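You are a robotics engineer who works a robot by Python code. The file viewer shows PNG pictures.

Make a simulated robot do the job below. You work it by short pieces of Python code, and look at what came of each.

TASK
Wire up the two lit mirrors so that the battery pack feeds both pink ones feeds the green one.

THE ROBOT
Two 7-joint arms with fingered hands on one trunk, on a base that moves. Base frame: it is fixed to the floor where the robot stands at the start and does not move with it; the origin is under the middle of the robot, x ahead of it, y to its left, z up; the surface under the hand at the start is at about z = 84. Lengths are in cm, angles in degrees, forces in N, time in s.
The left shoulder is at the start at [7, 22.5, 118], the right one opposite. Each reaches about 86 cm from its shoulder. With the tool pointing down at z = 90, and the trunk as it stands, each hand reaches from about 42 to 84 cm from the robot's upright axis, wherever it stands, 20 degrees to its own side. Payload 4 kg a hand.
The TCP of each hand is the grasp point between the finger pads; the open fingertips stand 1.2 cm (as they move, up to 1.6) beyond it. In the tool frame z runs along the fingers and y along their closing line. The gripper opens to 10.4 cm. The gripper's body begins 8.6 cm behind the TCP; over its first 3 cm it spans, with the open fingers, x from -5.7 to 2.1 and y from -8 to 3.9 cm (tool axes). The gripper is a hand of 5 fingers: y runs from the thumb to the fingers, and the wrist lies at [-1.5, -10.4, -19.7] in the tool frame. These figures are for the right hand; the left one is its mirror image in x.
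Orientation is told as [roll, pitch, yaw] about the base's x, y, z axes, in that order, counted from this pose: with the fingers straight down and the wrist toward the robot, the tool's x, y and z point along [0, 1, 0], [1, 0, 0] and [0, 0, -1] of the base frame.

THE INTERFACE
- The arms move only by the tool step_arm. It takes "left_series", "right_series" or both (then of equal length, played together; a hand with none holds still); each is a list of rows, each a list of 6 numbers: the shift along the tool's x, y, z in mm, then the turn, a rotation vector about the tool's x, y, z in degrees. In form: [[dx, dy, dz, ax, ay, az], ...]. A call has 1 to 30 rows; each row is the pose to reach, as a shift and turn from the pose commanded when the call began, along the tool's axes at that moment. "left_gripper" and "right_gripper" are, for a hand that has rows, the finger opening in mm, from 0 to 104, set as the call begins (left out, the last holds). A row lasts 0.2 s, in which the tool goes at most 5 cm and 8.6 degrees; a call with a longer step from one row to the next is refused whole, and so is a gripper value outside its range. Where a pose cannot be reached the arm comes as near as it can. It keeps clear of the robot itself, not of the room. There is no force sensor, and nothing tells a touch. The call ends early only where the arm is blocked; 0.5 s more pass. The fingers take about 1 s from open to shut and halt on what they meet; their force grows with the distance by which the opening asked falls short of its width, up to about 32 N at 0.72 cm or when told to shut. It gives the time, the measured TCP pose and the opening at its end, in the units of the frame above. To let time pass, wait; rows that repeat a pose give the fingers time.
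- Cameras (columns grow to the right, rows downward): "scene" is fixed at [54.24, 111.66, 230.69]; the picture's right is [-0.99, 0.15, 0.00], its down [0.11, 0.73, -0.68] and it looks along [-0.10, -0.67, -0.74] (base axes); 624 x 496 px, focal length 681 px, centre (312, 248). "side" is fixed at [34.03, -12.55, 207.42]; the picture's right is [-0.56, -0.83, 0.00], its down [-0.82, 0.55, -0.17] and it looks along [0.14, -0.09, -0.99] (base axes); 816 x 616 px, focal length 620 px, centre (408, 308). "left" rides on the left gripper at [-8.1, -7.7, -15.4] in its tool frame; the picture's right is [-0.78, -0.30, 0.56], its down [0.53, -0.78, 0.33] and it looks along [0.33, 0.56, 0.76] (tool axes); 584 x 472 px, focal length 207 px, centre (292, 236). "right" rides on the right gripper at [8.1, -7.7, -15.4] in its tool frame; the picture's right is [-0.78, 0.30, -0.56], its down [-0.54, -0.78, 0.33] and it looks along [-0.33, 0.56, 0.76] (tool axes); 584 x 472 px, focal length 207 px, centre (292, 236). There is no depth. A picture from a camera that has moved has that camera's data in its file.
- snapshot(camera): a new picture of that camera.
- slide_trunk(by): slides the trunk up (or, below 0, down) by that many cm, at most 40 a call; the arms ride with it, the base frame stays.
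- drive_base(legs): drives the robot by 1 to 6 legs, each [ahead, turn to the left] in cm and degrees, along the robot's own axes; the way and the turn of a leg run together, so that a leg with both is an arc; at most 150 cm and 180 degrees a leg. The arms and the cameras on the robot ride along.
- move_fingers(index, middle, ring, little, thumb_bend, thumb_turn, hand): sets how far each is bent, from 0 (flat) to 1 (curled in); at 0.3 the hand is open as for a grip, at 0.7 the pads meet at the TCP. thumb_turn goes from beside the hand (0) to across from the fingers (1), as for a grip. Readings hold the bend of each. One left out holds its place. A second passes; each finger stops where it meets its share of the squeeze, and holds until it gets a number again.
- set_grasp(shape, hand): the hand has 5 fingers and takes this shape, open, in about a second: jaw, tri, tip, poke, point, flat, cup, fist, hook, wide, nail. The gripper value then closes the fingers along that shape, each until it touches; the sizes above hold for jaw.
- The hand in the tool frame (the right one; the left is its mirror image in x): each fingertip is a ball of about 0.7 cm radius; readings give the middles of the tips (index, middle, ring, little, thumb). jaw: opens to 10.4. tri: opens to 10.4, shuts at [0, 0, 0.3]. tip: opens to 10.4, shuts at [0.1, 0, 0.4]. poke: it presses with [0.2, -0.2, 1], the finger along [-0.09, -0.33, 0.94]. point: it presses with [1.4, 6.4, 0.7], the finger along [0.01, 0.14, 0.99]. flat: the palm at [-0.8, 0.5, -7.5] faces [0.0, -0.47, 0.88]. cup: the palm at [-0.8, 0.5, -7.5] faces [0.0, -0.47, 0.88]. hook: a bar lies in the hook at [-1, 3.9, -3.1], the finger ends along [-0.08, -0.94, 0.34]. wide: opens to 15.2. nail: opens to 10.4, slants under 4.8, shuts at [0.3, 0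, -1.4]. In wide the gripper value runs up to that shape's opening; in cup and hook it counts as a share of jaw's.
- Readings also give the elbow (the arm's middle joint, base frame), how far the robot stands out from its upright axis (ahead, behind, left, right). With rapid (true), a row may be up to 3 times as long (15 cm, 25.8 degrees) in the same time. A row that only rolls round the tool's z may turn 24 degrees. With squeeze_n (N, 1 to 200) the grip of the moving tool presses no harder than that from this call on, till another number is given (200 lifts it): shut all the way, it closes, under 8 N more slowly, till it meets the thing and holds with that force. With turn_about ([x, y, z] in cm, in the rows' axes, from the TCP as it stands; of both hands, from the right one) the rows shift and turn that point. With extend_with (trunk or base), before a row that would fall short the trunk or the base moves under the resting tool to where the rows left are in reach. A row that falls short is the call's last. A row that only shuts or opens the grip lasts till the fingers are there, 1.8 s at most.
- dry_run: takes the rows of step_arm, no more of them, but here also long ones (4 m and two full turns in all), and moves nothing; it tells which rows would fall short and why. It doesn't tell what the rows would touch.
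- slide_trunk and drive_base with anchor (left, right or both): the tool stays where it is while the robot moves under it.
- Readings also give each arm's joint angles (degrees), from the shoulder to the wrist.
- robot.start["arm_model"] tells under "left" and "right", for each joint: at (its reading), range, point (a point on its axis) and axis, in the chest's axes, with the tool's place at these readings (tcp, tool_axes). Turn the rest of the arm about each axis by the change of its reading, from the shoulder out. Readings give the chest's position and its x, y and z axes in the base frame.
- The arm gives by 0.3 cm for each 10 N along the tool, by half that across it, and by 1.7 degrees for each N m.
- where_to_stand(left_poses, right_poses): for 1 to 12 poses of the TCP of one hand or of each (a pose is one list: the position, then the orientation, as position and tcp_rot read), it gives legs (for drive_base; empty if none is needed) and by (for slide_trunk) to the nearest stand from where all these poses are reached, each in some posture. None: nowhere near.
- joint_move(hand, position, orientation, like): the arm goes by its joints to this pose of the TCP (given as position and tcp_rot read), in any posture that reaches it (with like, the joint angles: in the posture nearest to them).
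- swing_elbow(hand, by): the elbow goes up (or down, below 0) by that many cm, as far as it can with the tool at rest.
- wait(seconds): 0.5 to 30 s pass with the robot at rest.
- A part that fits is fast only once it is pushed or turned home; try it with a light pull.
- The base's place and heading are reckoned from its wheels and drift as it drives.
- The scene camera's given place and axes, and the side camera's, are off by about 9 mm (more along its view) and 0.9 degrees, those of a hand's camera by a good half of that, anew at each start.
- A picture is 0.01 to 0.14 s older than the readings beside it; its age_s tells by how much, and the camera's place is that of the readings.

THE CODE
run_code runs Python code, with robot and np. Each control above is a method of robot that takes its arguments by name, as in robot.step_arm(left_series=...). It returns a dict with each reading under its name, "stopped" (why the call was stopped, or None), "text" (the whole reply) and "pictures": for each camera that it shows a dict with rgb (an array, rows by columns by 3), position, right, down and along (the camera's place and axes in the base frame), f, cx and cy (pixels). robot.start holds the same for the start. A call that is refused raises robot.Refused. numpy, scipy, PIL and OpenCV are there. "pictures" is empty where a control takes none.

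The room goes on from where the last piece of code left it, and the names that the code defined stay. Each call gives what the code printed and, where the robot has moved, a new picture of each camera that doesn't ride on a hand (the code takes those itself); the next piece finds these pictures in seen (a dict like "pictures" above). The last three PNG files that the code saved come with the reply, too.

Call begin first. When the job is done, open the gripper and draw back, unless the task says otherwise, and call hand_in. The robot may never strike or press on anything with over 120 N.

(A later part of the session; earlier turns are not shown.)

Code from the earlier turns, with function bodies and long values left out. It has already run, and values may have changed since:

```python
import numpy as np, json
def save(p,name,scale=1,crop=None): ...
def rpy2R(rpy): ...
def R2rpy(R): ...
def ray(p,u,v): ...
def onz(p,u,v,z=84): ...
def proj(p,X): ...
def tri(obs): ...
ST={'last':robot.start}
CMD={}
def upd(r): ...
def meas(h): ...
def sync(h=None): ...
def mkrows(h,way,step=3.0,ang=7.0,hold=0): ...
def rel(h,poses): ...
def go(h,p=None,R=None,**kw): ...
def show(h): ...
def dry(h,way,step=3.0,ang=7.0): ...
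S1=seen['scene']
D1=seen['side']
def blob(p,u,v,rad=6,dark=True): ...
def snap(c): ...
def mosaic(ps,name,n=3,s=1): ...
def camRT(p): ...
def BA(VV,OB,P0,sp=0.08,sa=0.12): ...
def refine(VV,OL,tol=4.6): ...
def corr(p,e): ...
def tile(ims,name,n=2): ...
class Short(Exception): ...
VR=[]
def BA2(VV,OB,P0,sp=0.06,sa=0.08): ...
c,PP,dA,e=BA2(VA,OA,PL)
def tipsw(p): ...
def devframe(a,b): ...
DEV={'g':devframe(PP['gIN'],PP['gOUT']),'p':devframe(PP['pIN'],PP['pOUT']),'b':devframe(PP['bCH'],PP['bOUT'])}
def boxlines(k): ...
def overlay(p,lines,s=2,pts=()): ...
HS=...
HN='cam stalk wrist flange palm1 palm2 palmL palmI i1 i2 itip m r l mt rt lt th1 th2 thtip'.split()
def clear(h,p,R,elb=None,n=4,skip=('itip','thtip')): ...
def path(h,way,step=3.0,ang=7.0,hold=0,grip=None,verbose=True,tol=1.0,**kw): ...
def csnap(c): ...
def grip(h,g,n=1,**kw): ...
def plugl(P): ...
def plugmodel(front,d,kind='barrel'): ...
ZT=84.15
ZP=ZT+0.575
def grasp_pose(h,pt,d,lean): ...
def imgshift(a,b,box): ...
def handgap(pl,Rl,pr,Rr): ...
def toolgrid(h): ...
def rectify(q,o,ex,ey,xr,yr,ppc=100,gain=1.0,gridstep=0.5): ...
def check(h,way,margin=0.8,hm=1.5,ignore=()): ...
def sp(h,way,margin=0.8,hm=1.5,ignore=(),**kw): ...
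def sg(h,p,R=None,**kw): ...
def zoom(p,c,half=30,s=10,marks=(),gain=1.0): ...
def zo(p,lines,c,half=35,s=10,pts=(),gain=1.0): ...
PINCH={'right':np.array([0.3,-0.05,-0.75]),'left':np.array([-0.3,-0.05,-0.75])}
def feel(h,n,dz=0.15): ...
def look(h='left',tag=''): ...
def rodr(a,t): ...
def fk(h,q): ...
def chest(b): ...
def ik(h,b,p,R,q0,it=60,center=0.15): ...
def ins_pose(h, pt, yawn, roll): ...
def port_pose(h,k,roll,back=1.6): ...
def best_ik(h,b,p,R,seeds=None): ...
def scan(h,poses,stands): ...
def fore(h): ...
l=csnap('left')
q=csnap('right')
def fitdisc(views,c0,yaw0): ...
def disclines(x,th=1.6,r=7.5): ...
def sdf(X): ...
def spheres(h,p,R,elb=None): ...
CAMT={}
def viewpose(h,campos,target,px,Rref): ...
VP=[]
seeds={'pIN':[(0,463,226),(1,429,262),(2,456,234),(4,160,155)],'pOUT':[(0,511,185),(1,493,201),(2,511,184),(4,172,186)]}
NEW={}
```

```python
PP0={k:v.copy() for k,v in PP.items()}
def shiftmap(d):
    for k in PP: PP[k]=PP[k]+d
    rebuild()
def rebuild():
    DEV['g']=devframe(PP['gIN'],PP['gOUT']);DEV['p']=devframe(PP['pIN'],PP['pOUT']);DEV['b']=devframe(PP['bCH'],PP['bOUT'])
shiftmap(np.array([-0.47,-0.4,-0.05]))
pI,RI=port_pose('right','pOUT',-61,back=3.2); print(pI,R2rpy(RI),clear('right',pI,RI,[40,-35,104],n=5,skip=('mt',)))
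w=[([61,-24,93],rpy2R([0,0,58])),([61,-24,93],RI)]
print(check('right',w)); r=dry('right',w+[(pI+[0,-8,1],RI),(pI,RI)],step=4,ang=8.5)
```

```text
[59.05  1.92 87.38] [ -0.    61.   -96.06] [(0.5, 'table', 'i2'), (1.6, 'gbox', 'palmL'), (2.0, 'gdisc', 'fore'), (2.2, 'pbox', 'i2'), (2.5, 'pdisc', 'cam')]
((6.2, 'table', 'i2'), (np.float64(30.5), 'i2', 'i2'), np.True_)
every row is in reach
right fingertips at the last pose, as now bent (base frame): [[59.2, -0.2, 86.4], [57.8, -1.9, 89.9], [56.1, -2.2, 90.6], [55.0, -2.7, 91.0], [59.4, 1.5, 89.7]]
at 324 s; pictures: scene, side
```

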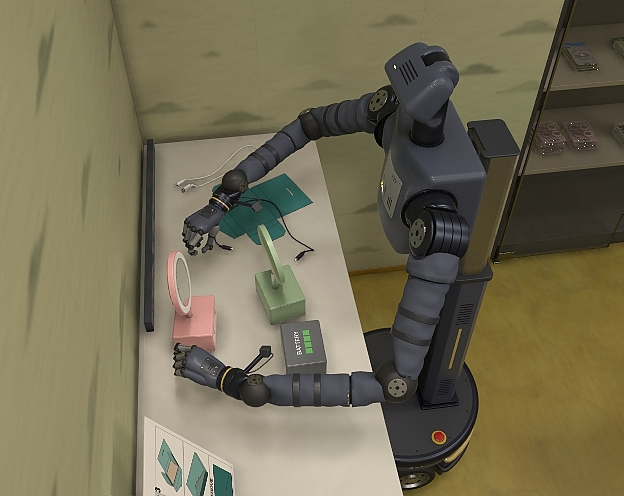

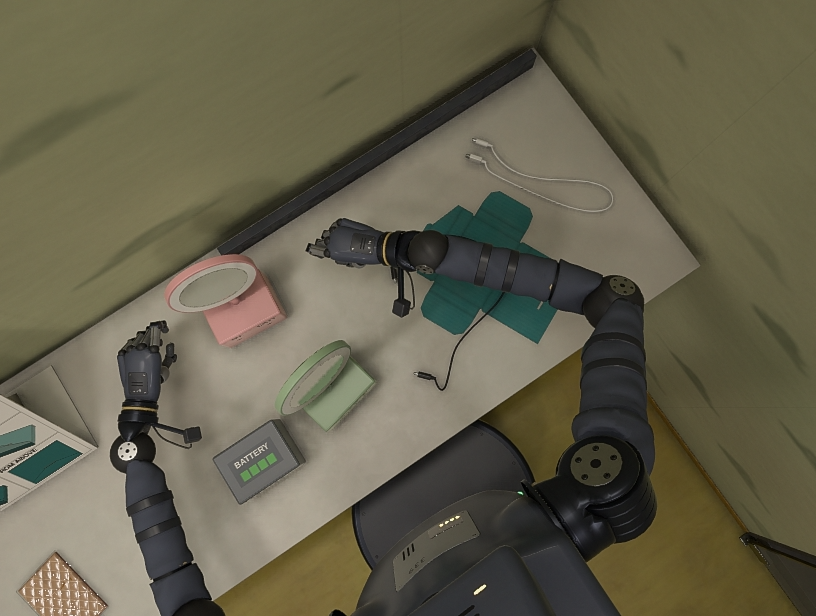

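```python
sp('right',w); print(fore('right'))
grip('right',7)
sg('right',pI+[1,-12,1.5],RI,margin=0.5); print(fore('right'))
sg('right',pI+[0.7,-5,1.0],RI,margin=0.5,hold=2); print(fore('right'))
l=csnap('left'); q=csnap('right'); save(l,'a.png',2); save(q,'b.png',2)
```

```text
right p [ 61.08 -24.08  92.83] rpy [-0.1, 61.2, -96.4] err [ 0.08 -0.08 -0.17] 0.3 open 2.22 elb [31.13, -51.27, 113.05] q [54.3, 47.4, -61.8, 86.8, 86.1, -74.3, 126.0] t 329.7
[(20.8, 'wall'), (22.5, 'wall2')]
7 open 0.76 idx [0.37, 0.99, -1.45] th [0.22, -1.18, -1.55] mid [-0.92, -0.39, -4.7] [0.75, 0.93, 0.95, 0.96, 0.5, 1.0]
right p [ 60.16 -10.19  88.88] rpy [0.0, 61.2, -96.1] err [ 0.11 -0.11 -0.  ] 0.2 open 0.7 elb [35.42, -44.27, 109.16] q [53.7, 31.9, -68.2, 86.6, 74.7, -69.4, 141.2] t 332.6
[(10.9, 'gdisc'), (16.8, 'pdisc')]
right p [59.79 -3.12 88.37] rpy [0.0, 61.1, -96.1] err [ 0.04 -0.04 -0.01] 0.1 open 0.7 elb [37.11, -39.29, 108.55] q [54.9, 22.8, -71.2, 83.3, 70.3, -68.7, 147.9] t 333.9
[(5.3, 'gdisc'), (11.4, 'pdisc')]
at 334 s; pictures: scene, side, a.png, b.png
```

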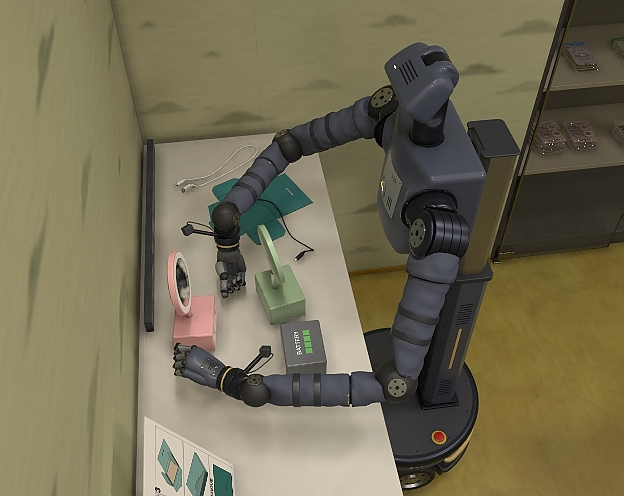

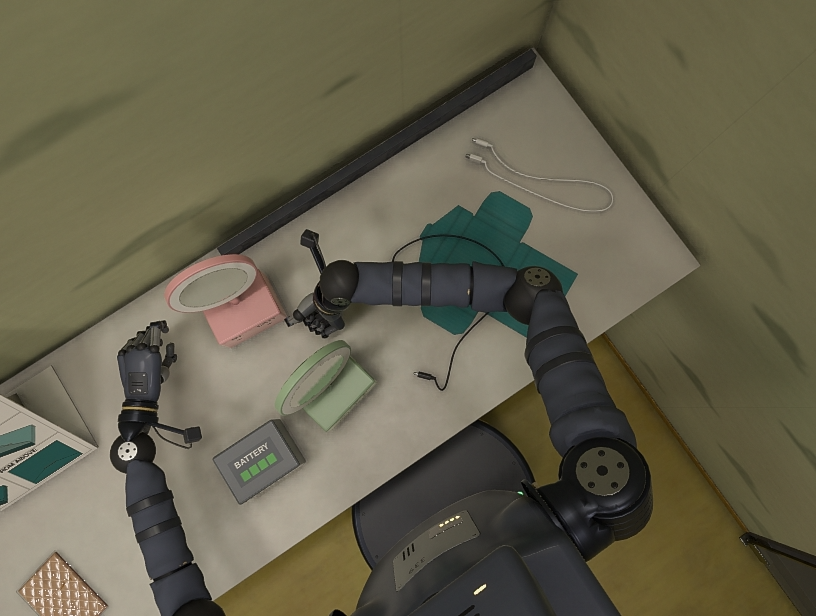

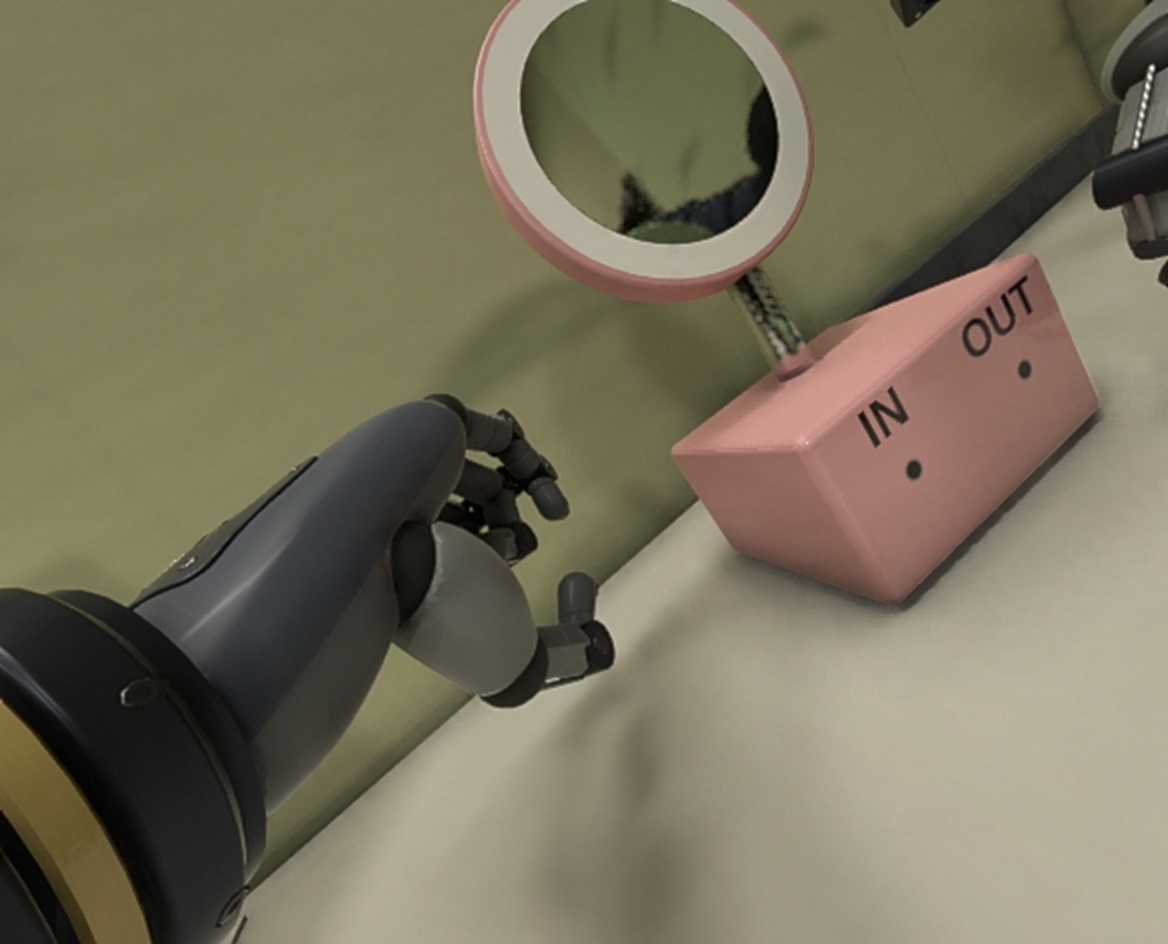

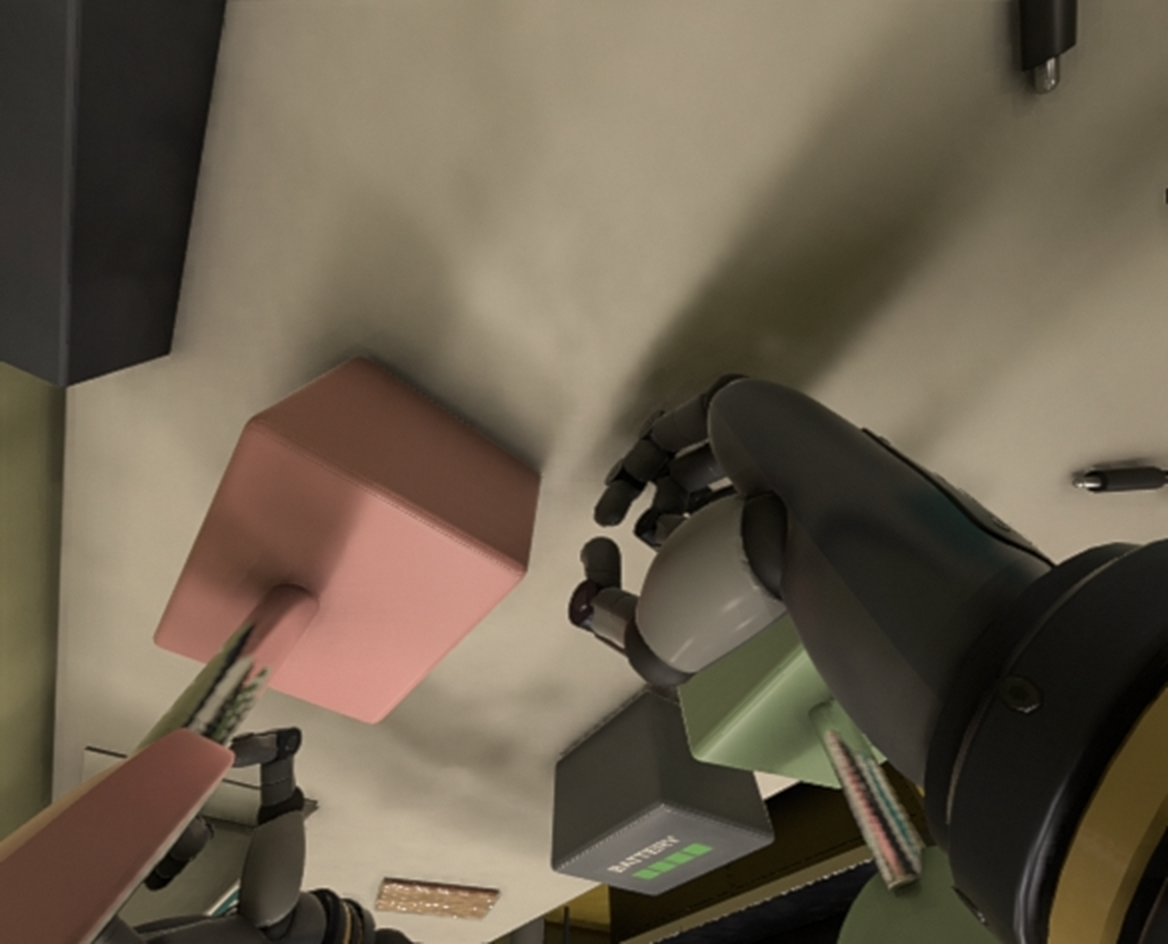

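```python
for cp,px in (([49,15,98],(400,240)),([50,17,97],(420,240)),([50,20,96],(400,240)),([54,24,97],(400,240)),([47,12,101],(420,250))):
    p,R=viewpose('left',cp,PP['pOUT'],px,[15,-30,-45]); o=best_ik('left',[5.3,-5.2,-1,125.8],p,R,[ST['last']['left_joint angles']])
    print(cp,px,p,R2rpy(R),clear('left',p,R,n=3,skip=('mt',)),handgap(p,R,pI,RI),o)
```

```text
[49, 15, 98] (400, 240) [66.39  9.34 93.06] [  8.22 -43.16 -52.75] [(0.9, 'pbox', 'thtip'), (1.6, 'pdisc', 'i2'), (4.3, 'bbox', 'cam')] (np.float64(8.7), 'itip', 'th2') [(np.float64(53.771108790412), array([ 23.01,  42.07, -36.34,  90.23, -63.92,  19.87, 102.65]), array([ 24.42,  38.23, 103.15]))]
[50, 17, 97] (420, 240) [67.43 10.55 93.34] [  5.96 -48.95 -52.34] [(1.6, 'pdisc', 'i2'), (2.1, 'pbox', 'thtip'), (3.5, 'bbox', 'cam')] (np.float64(10.5), 'itip', 'th2') [(np.float64(57.75206102517703), array([ 18.89,  34.75, -24.03,  83.71, -58.03,  31.05,  91.52]), array([ 23.65,  35.15, 100.29]))]
[50, 20, 96] (400, 240) [66.41 11.16 92.62] [  3.02 -51.09 -57.59] [(2.5, 'pbox', 'thtip'), (2.6, 'bbox', 'cam'), (3.2, 'pdisc', 'i2')] (np.float64(10.3), 'itip', 'th2') [(np.float64(55.6339691926156), array([ 20.09,  32.63, -20.5 ,  76.26, -53.4 ,  45.02,  86.13]), array([24.41, 34.2 , 99.98]))]
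[54, 24, 97] (400, 240) [68.07 12.2  92.37] [ -7.05 -49.78 -60.35] [(3.4, 'pbox', 'itip'), (3.4, 'pdisc', 'i2'), (5.3, 'sign', 'wrist')] (np.float64(12.3), 'itip', 'th2') [(np.float64(52.10452945216744), array([ 33.51,  31.07, -26.48,  56.5 , -49.58,  62.9 ,  86.92]), array([ 30.31,  33.16, 102.83]))]
[47, 12, 101] (420, 250) [65.16  9.75 96.12] [ 14.67 -39.65 -47.66] [(2.6, 'pdisc', 'i2'), (3.8, 'pbox', 'thtip'), (5.3, 'pstem', 'i2')] (np.float64(9.2), 'thtip', 'th2') [(np.float64(39.26654201609914), array([ 49.67,  57.72, -77.56, 104.73, -39.46, -13.68,  94.82]), array([ 28.12,  43.79, 113.65]))]
at 334 s; pictures: none, as the robot has not moved
```

```python
pV,RV=viewpose('left',[51,16.5,97],PP['pOUT'],(440,240),[15,-30,-45]); print(pV,R2rpy(RV),clear('left',pV,RV,n=3,skip=('mt',)))
sg('left',pV,RV,margin=1.5,hold=1); print(fore('left'))
sg('right',pI+[0.4,0,0.6],RI,margin=0.5,step=1,hold=2); print(fore('right'))
l=csnap('left'); q=csnap('right'); save(l,'a.png',2); save(q,'b.png',2); zoom(snap('side'),(300,300),80,5).save('c.png')
```

```text
[68.69 10.67 93.56] [  5.43 -49.96 -49.73] [(1.1, 'pdisc', 'i2'), (2.3, 'pbox', 'thtip'), (3.9, 'bbox', 'cam')]
NOT SAFE (1.1, 'pdisc', 'i2') (np.float64(14.7), 'itip', 'th2')
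Traceback (most recent call last):
  File "code66", line 3, in <module>
    sg('left',pV,RV,margin=1.5,hold=1); print(fore('left'))
    ~~^^^^^^^^^^^^^^^^^^^^^^^^^^^^^^^^
  File "code41", line 19, in sg
    def sg(h,p,R=None,**kw): return sp(h,[(p,R)],**kw)
                                    ~~^^^^^^^^^^^^^^^^
  File "code41", line 17, in sp
    if not ok: print('NOT SAFE',w,wh); raise Short('unsafe')
                                       ^^^^^^^^^^^^^^^^^^^^^
Short: unsafe
at 334 s; pictures: none, as the robot has not moved
```

```python
pV,RV=viewpose('left',[51,18,96.5],PP['pOUT'],(440,250),[15,-30,-45]); print(pV,R2rpy(RV),clear('left',pV,RV,n=3,skip=('mt',)))
sg('left',pV,RV,margin=1.5,hold=1); print(fore('left'))
sg('right',pI+[0.4,0,0.6],RI,margin=0.5,step=1,hold=2); print(fore('right'))
l=csnap('left'); q=csnap('right'); save(l,'a.png',2); save(q,'b.png',2); zoom(snap('side'),(300,300),80,5).save('c.png')
```

```text
[68.41 10.99 93.94] [  2.38 -54.16 -50.4 ] [(1.5, 'pdisc', 'i2'), (2.7, 'pbox', 'thtip'), (3.4, 'bbox', 'cam')]
left p [68.5  10.87 93.67] rpy [2.5, -54.2, -50.7] err [ 0.09 -0.12 -0.27] 0.2 open 2.55 elb [24.16, 31.88, 98.45] q [18.3, 27.8, -15.4, 77.7, -57.6, 40.1, 87.3] t 334.8
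[(5.5, 'bbox'), (8.7, 'table')]
right p [59.51  1.95 87.91] rpy [0.1, 61.3, -96.1] err [ 0.06  0.03 -0.07] 0.3 open 0.7 elb [38.75, -35.47, 107.75] q [54.9, 15.7, -72.2, 79.4, 67.1, -68.4, 151.2] t 336.5
[(2.2, 'gdisc'), (8.6, 'pdisc')]
at 337 s; pictures: scene, side, a.png, b.png, c.png
```

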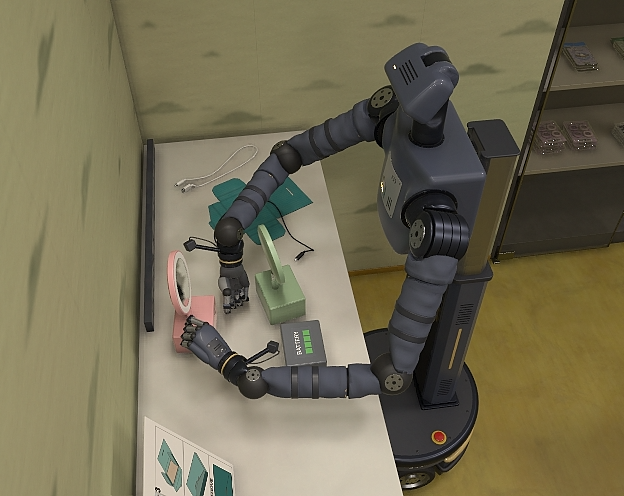

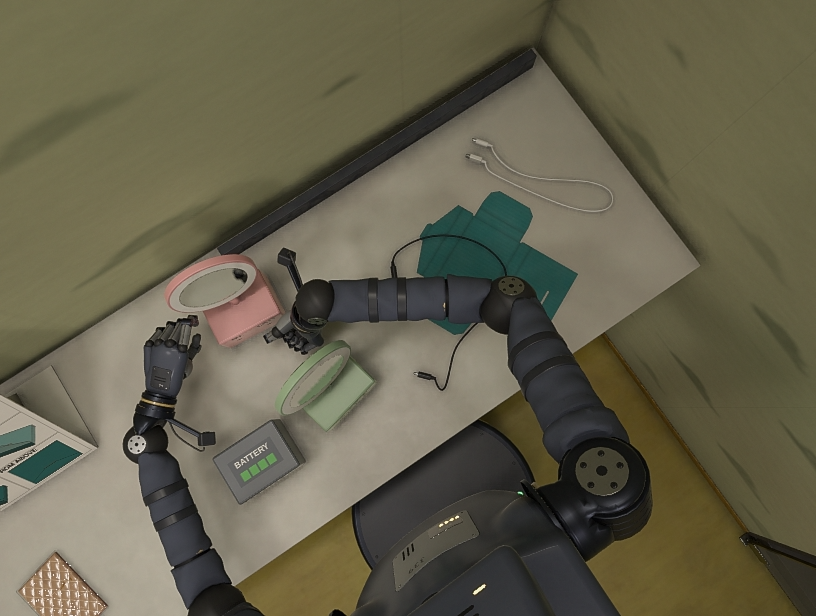

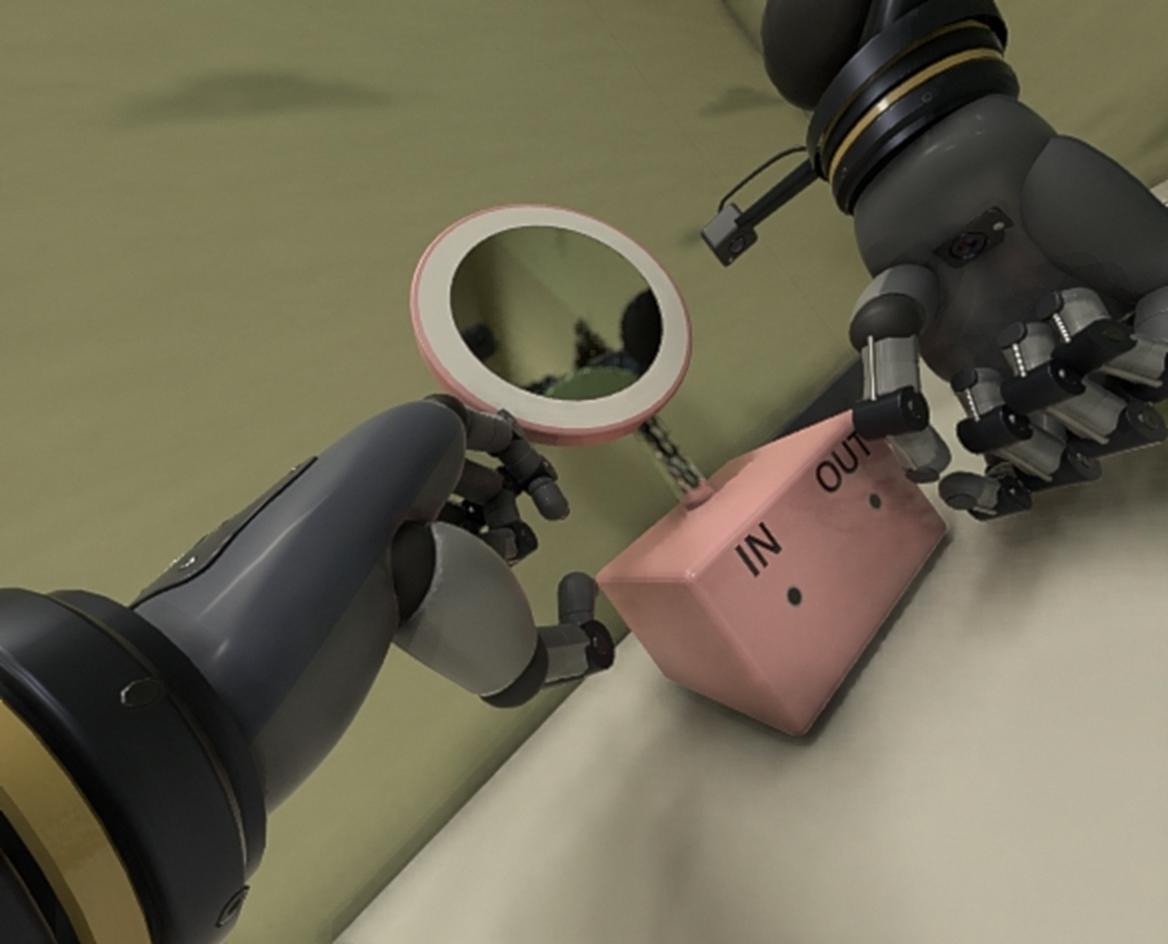

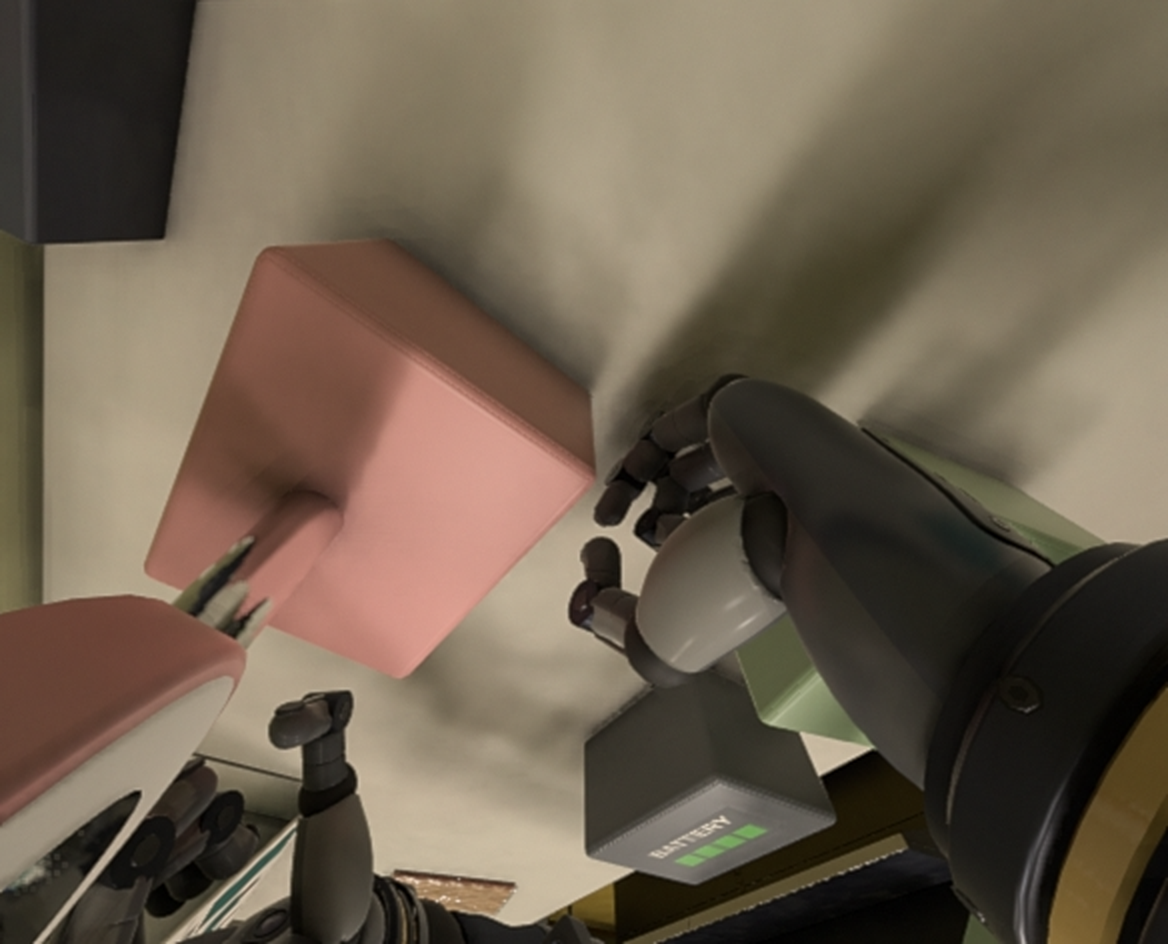

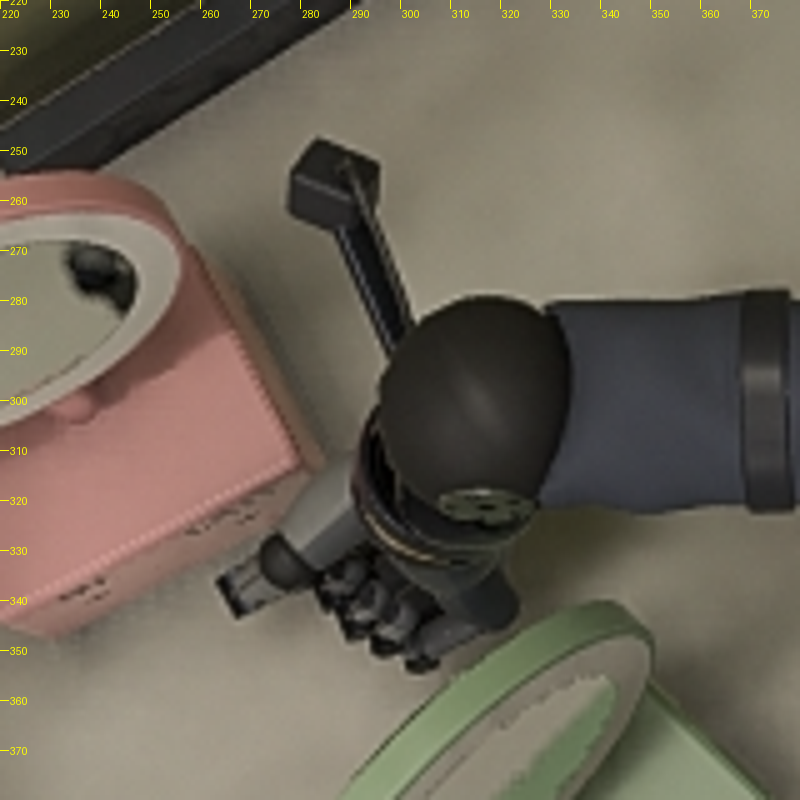

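```python
f0=[(216,340.3),(234.5,337.2),(242,336)]
A=np.array([onz(VP[3],*f,ZP) for f in f0]); d=A[0]-A[2]; print(A,np.degrees(np.arctan2(d[1],d[0])))
sp('right',[(pI+[1,-12,2],RI),([61,-24,94],RI)],margin=0.5)
yaw=np.degrees(np.arctan2(d[1],d[0]))-90
c=A[:2].mean(0)
sg('right',c+[0,0,6],[0,0,yaw],grip=22,hold=2); qa=csnap('right')
sg('right',c+[3,-2,3],[0,0,yaw-20],hold=2); qb=csnap('right'); print(fore('right'))
tile([zo(x,[],c,gain=1.3) for x in (qa,qb)],'a.png')
```

```text
[[ 56.88 -24.74  84.73]
 [ 59.12 -25.83  84.73]
 [ 60.12 -26.31  84.73]] 154.1313412646915
right p [ 61.07 -23.88  93.73] rpy [0.1, 61.3, -96.0] err [ 0.07  0.12 -0.27] 0.3 open 0.7 elb [31.44, -51.4, 113.16] q [54.8, 47.7, -61.1, 87.7, 86.3, -75.3, 126.6] t 339.1
right p [ 58.04 -25.19  90.68] rpy [-0.4, 0.1, 63.9] err [ 0.04  0.1  -0.05] 0.5 open 2.16 elb [29.04, -52.87, 113.15] q [52.5, 51.8, -65.2, 95.1, 86.0, -53.4, -32.8] t 344.4
right p [ 61.1  -27.19  87.75] rpy [0.2, -0.1, 44.0] err [0.1  0.1  0.02] 0.3 open 2.14 elb [28.8, -52.59, 112.07] q [49.5, 50.8, -65.4, 92.4, 71.6, -46.1, -10.3] t 345.4
[(19.4, 'table'), (21.2, 'wall2')]
at 345 s; pictures: scene, side, a.png
```

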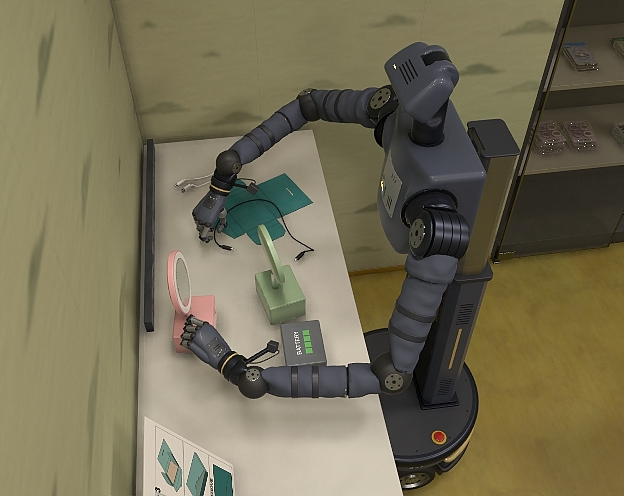

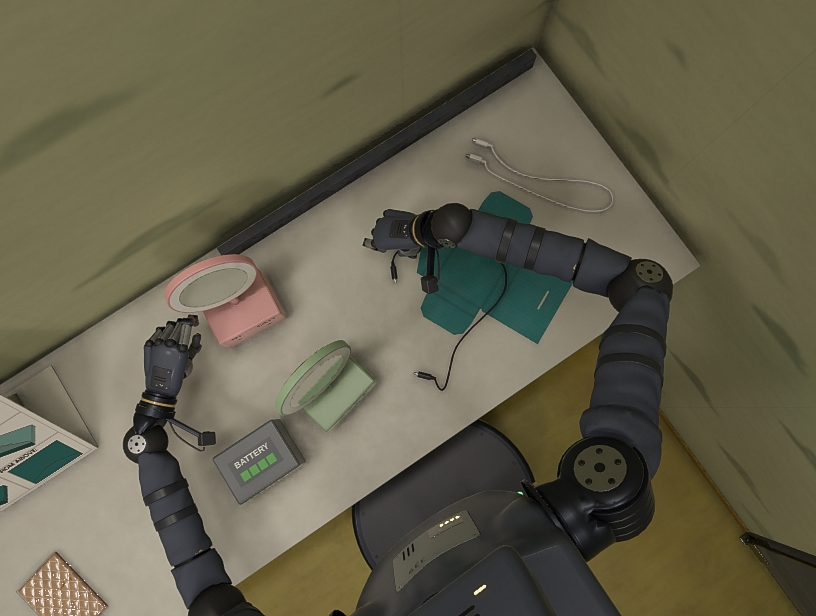

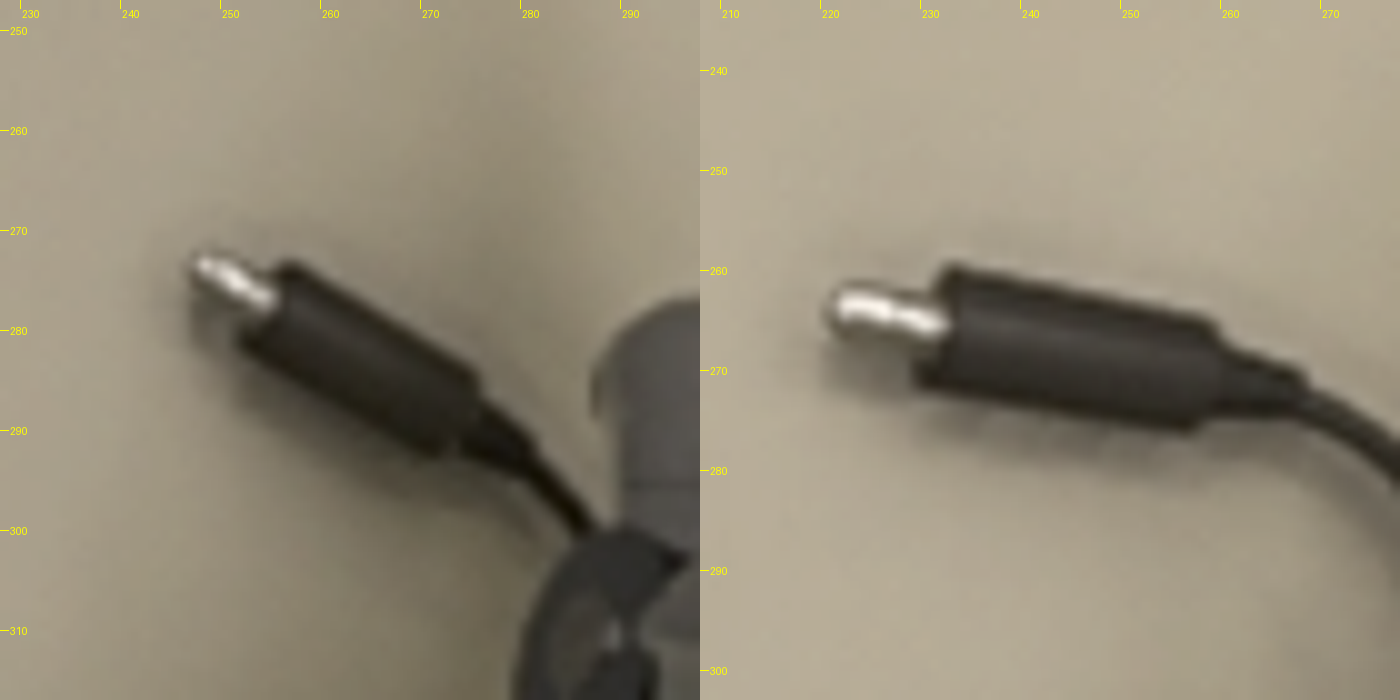

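```python
def plugfit(views,z):
    M=np.mean([[onz(p,*f,z) for f in fs] for p,fs in views],0)
    for p,fs in views: print(np.array([onz(p,*f,z)[:2] for f in fs]).ravel())
    d=M[0]-M[2]; d/=np.linalg.norm(d); front=(M[0]+M[1]+2.5*d+M[2]+3.5*d)/3
    print('front',front,'dir',np.degrees(np.arctan2(d[1],d[0])),'len',np.linalg.norm(np.diff(M,axis=0),axis=1)); return front,d
def pick_pose(h,pt,d):
    a=np.degrees(np.arctan2(d[1],d[0])); R=rpy2R([0,0,a-90]) if h=='right' else rpy2R([0,0,a+90])
    return np.array(pt)-R@PINCH[h],R
front,d=plugfit([(qa,[(254.8,277.3),(274,288.7),(280.7,292.7)]),(qb,[(231.8,265.3),(258,270.7),(267.7,272.7)])],ZP)
g=front-1.55*d; g[2]=ZT
p,R=pick_pose('right',g,d); print(p,R2rpy(R))
go('right',p+[0,0,2.5],R)
off=meas('right')[0]-CMD['right'][0]; off[2]=0
go('right',p-off+[0,0,0.5],R,step=0.8,hold=2); pc=csnap('right')
q=feel('right',4)
tile([zo(x,plugmodel(front,d),g,pts=tipsw(x)[[0,4]],gain=1.4) for x in (pc,q)],'a.png')
```

```text
[ 57.04 -24.83  59.37 -26.01  60.23 -26.44]
[ 57.07 -24.77  59.33 -25.95  60.25 -26.43]
front [ 57.1  -24.83  84.73] dir 152.84431993091766 len [2.58 1.  ]
[ 58.77 -25.63  83.4 ] [ 0.    0.   62.84]
right p [ 58.78 -25.43  86.  ] rpy [0.0, -0.1, 62.7] err [0.01 0.2  0.1 ] 0.2 open 2.14 elb [29.31, -51.53, 111.16] q [48.6, 48.8, -65.8, 88.8, 85.5, -49.2, -36.9] t 346.5
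right p [ 58.78 -25.86  83.86] rpy [0.0, -0.1, 62.7] err [ 0.02 -0.04 -0.04] 0.2 open 2.14 elb [29.58, -51.47, 110.85] q [47.8, 48.0, -67.4, 86.2, 86.5, -46.9, -39.5] t 347.6
83.75 [ 58.83 -25.63  83.65] dz -0.1 [0.32, 1.81, -1.24] [0.25, -1.93, -1.59] idx [-0.12  0.01] th [ 0.15 -0.15]
83.6 [ 58.81 -25.76  83.52] dz -0.08 [0.32, 1.81, -1.24] [0.25, -1.93, -1.59] idx [-0.06  0.06] th [ 0.14 -0.04]
83.45 [ 58.94 -25.78  83.39] dz -0.06 [0.32, 1.81, -1.24] [0.25, -1.93, -1.59] idx [ 0.18 -0.19] th [ 0.14 -0.09]
83.3 [ 58.74 -25.85  83.33] dz 0.03 [0.29, 1.76, -1.43] [0.25, -1.93, -1.59] idx [ 0.35 -0.53] th [0.2 0. ]
at 350 s; pictures: scene, side, a.png
```

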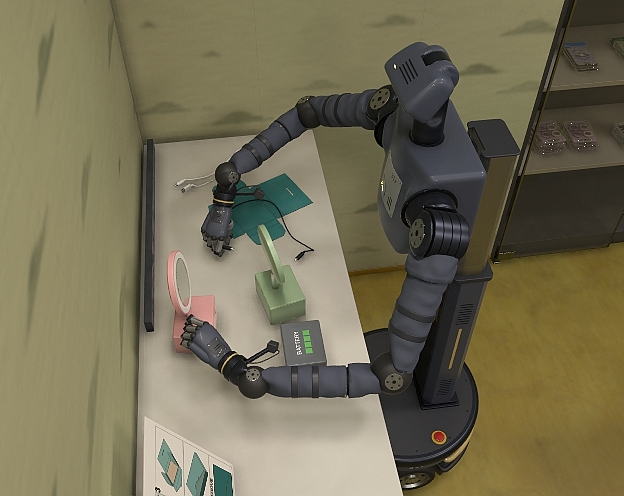

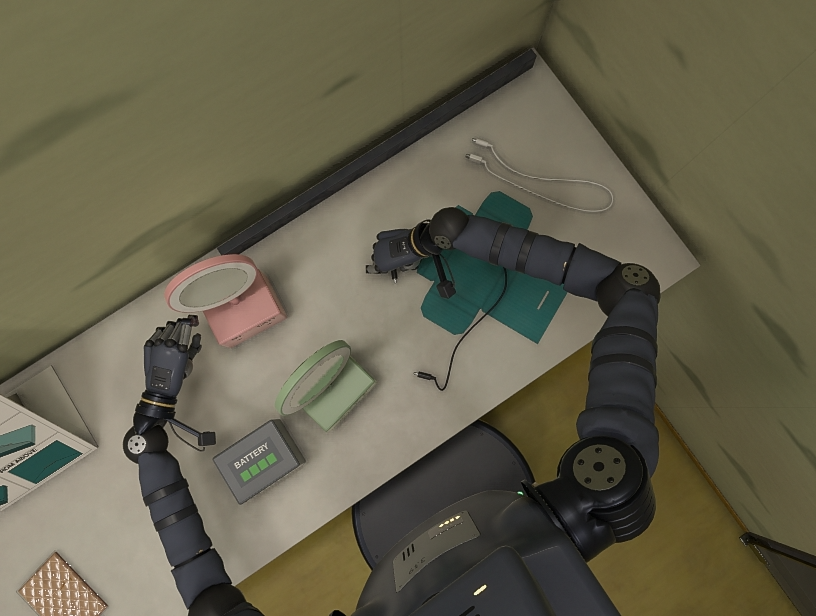

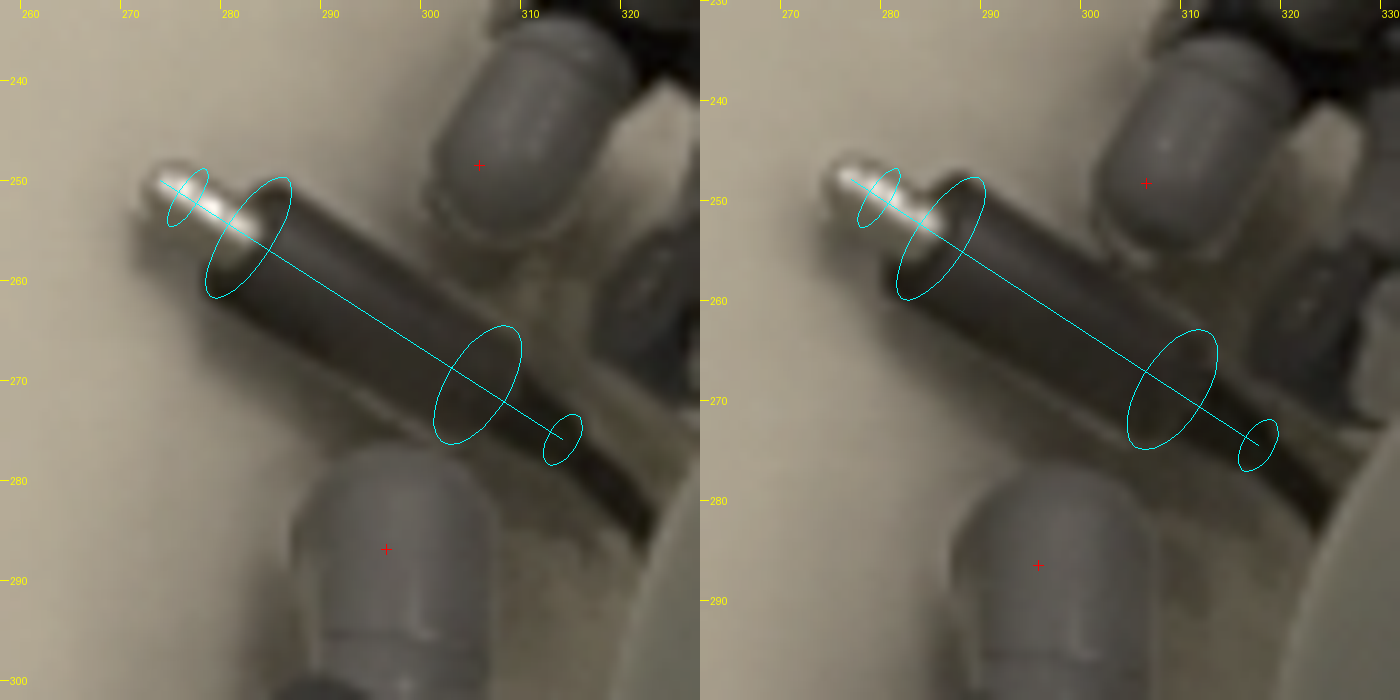

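```python
go('right',CMD['right'][0]+0.15*d+[0,0,0.1],hold=1,verbose=False)
go('right',CMD['right'][0]+[0,0,-0.18],hold=1)
ims=[]
grip('right',0,squeeze_n=5); grip('right',0,n=2); look('right','shut')
go('right',CMD['right'][0]+[0,0,3.2],step=0.8,hold=2); look('right','up')
grip('right',0,n=3,squeeze_n=8); look('right','8N')
tile(ims,'a.png',3)
```

```text
right p [ 58.59 -25.71  83.31] rpy [-0.1, -0.2, 62.7] err [-0.04  0.04  0.09] 0.3 open 2.2 elb [29.27, -51.08, 110.45] q [47.2, 47.8, -67.3, 85.7, 86.6, -46.3, -40.1] t 350.8
0 open 1.29 idx [0.41, 1.19, -1.35] th [0.32, -1.35, -1.49] mid [-0.92, -0.39, -4.7] [0.74, 0.93, 0.95, 0.96, 0.5, 1.0]
0 open 0.86 idx [0.35, 1.03, -1.46] th [0.18, -1.27, -1.58] mid [-0.76, -0.44, -5.33] [0.75, 0.97, 0.99, 1.0, 0.5, 1.0]
shut 0.86 [0.35, 1.03, -1.46] [0.18, -1.27, -1.58] [0.75, 0.97, 0.99, 1.0, 0.5, 1.0]
right p [ 58.64 -25.72  86.36] rpy [-0.1, -0.1, 62.7] err [ 0.01  0.03 -0.06] 0.2 open 0.67 elb [29.2, -51.74, 111.73] q [49.3, 49.6, -66.4, 89.5, 86.1, -49.2, -36.7] t 353.8
up 0.67 [0.38, 0.98, -1.28] [0.26, -1.33, -1.51] [0.75, 1.0, 1.0, 1.0, 0.5, 1.0]
0 open 0.65 idx [0.42, 0.97, -1.36] th [0.31, -1.18, -1.5] mid [-0.82, -0.24, -5.78] [0.75, 1.0, 1.0, 1.0, 0.5, 1.0]
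8N 0.65 [0.42, 0.97, -1.36] [0.31, -1.18, -1.5] [0.75, 1.0, 1.0, 1.0, 0.5, 1.0]
at 355 s; pictures: scene, side, a.png
```

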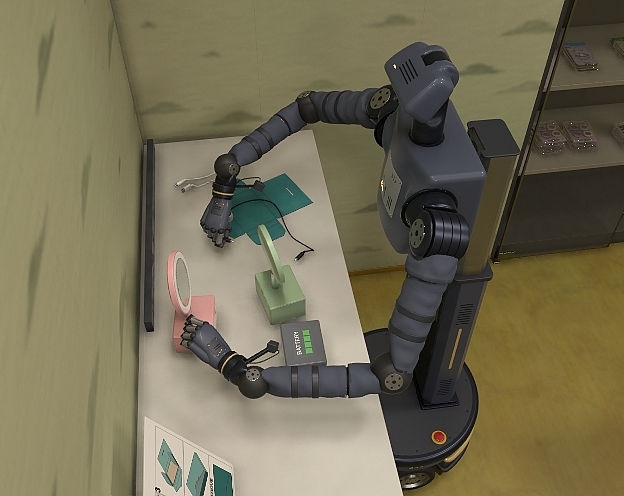

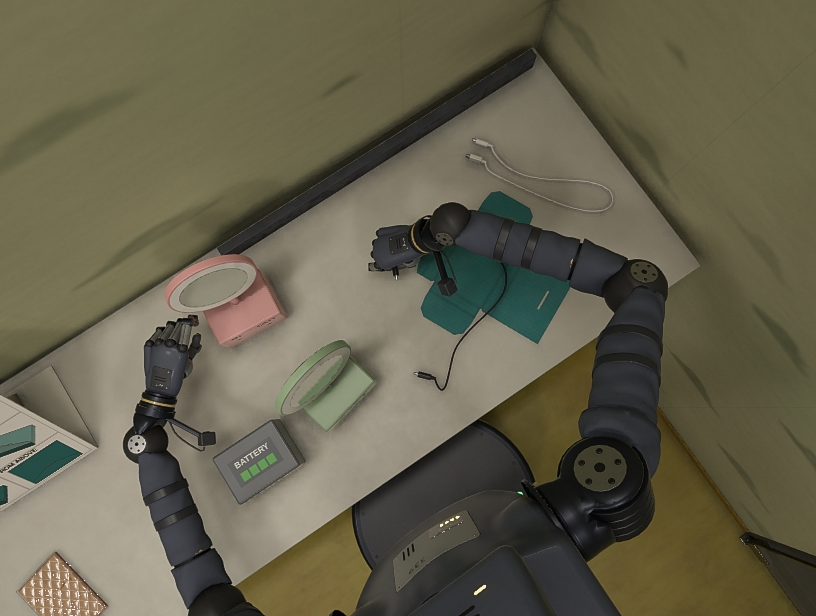

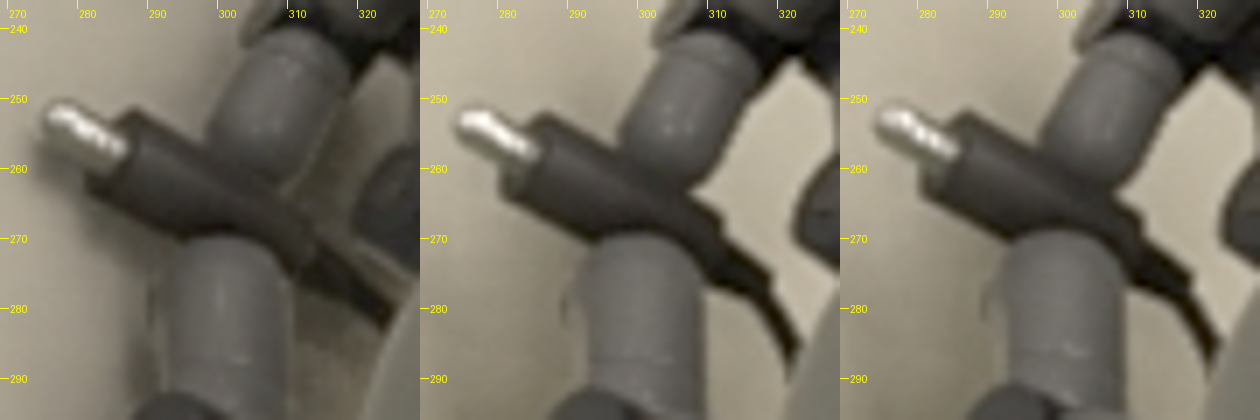

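```python
ims=[]
pI,RI=port_pose('right','pOUT',-60,back=3.3)
sp('right',[([62,-25,92],None),([62,-25,92],RI)],margin=2,step=1.5,ang=6); look('right','spun')
sp('right',[(pI+[0.6,-12,2],RI),(pI+[0.2,-4,0.8],RI),(pI+[0,0,0.3],RI)],margin=0.5,step=1.2,hold=2); q=look('right','there'); print(fore('right'))
l=csnap('left'); tile(ims,'a.png',3); zo(l,[],PP['pOUT'],45,10,pts=[PP['pOUT']],gain=1.3).save('b.png')
```

```text
right p [ 61.99 -24.96  91.83] rpy [0.7, 60.0, -95.6] err [-0.01  0.04 -0.17] 0.4 open 0.65 elb [31.48, -50.69, 113.07] q [55.4, 46.9, -63.6, 83.8, 86.1, -73.5, 123.9] t 361.8
spun 0.65 [0.42, 0.97, -1.36] [0.31, -1.18, -1.5] [0.75, 1.0, 1.0, 1.0, 0.5, 1.0]
right p [58.97  2.01 87.65] rpy [0.8, 60.1, -95.5] err [ 0.02  0.09 -0.02] 0.4 open 0.64 elb [38.86, -35.49, 108.06] q [55.7, 15.9, -74.2, 80.2, 66.8, -68.1, 152.8] t 367.1
there 0.64 [0.42, 0.97, -1.36] [0.31, -1.18, -1.5] [0.75, 1.0, 1.0, 1.0, 0.5, 1.0]
[(1.6, 'gdisc'), (9.0, 'pdisc')]
at 367 s; pictures: scene, side, a.png, b.png
```

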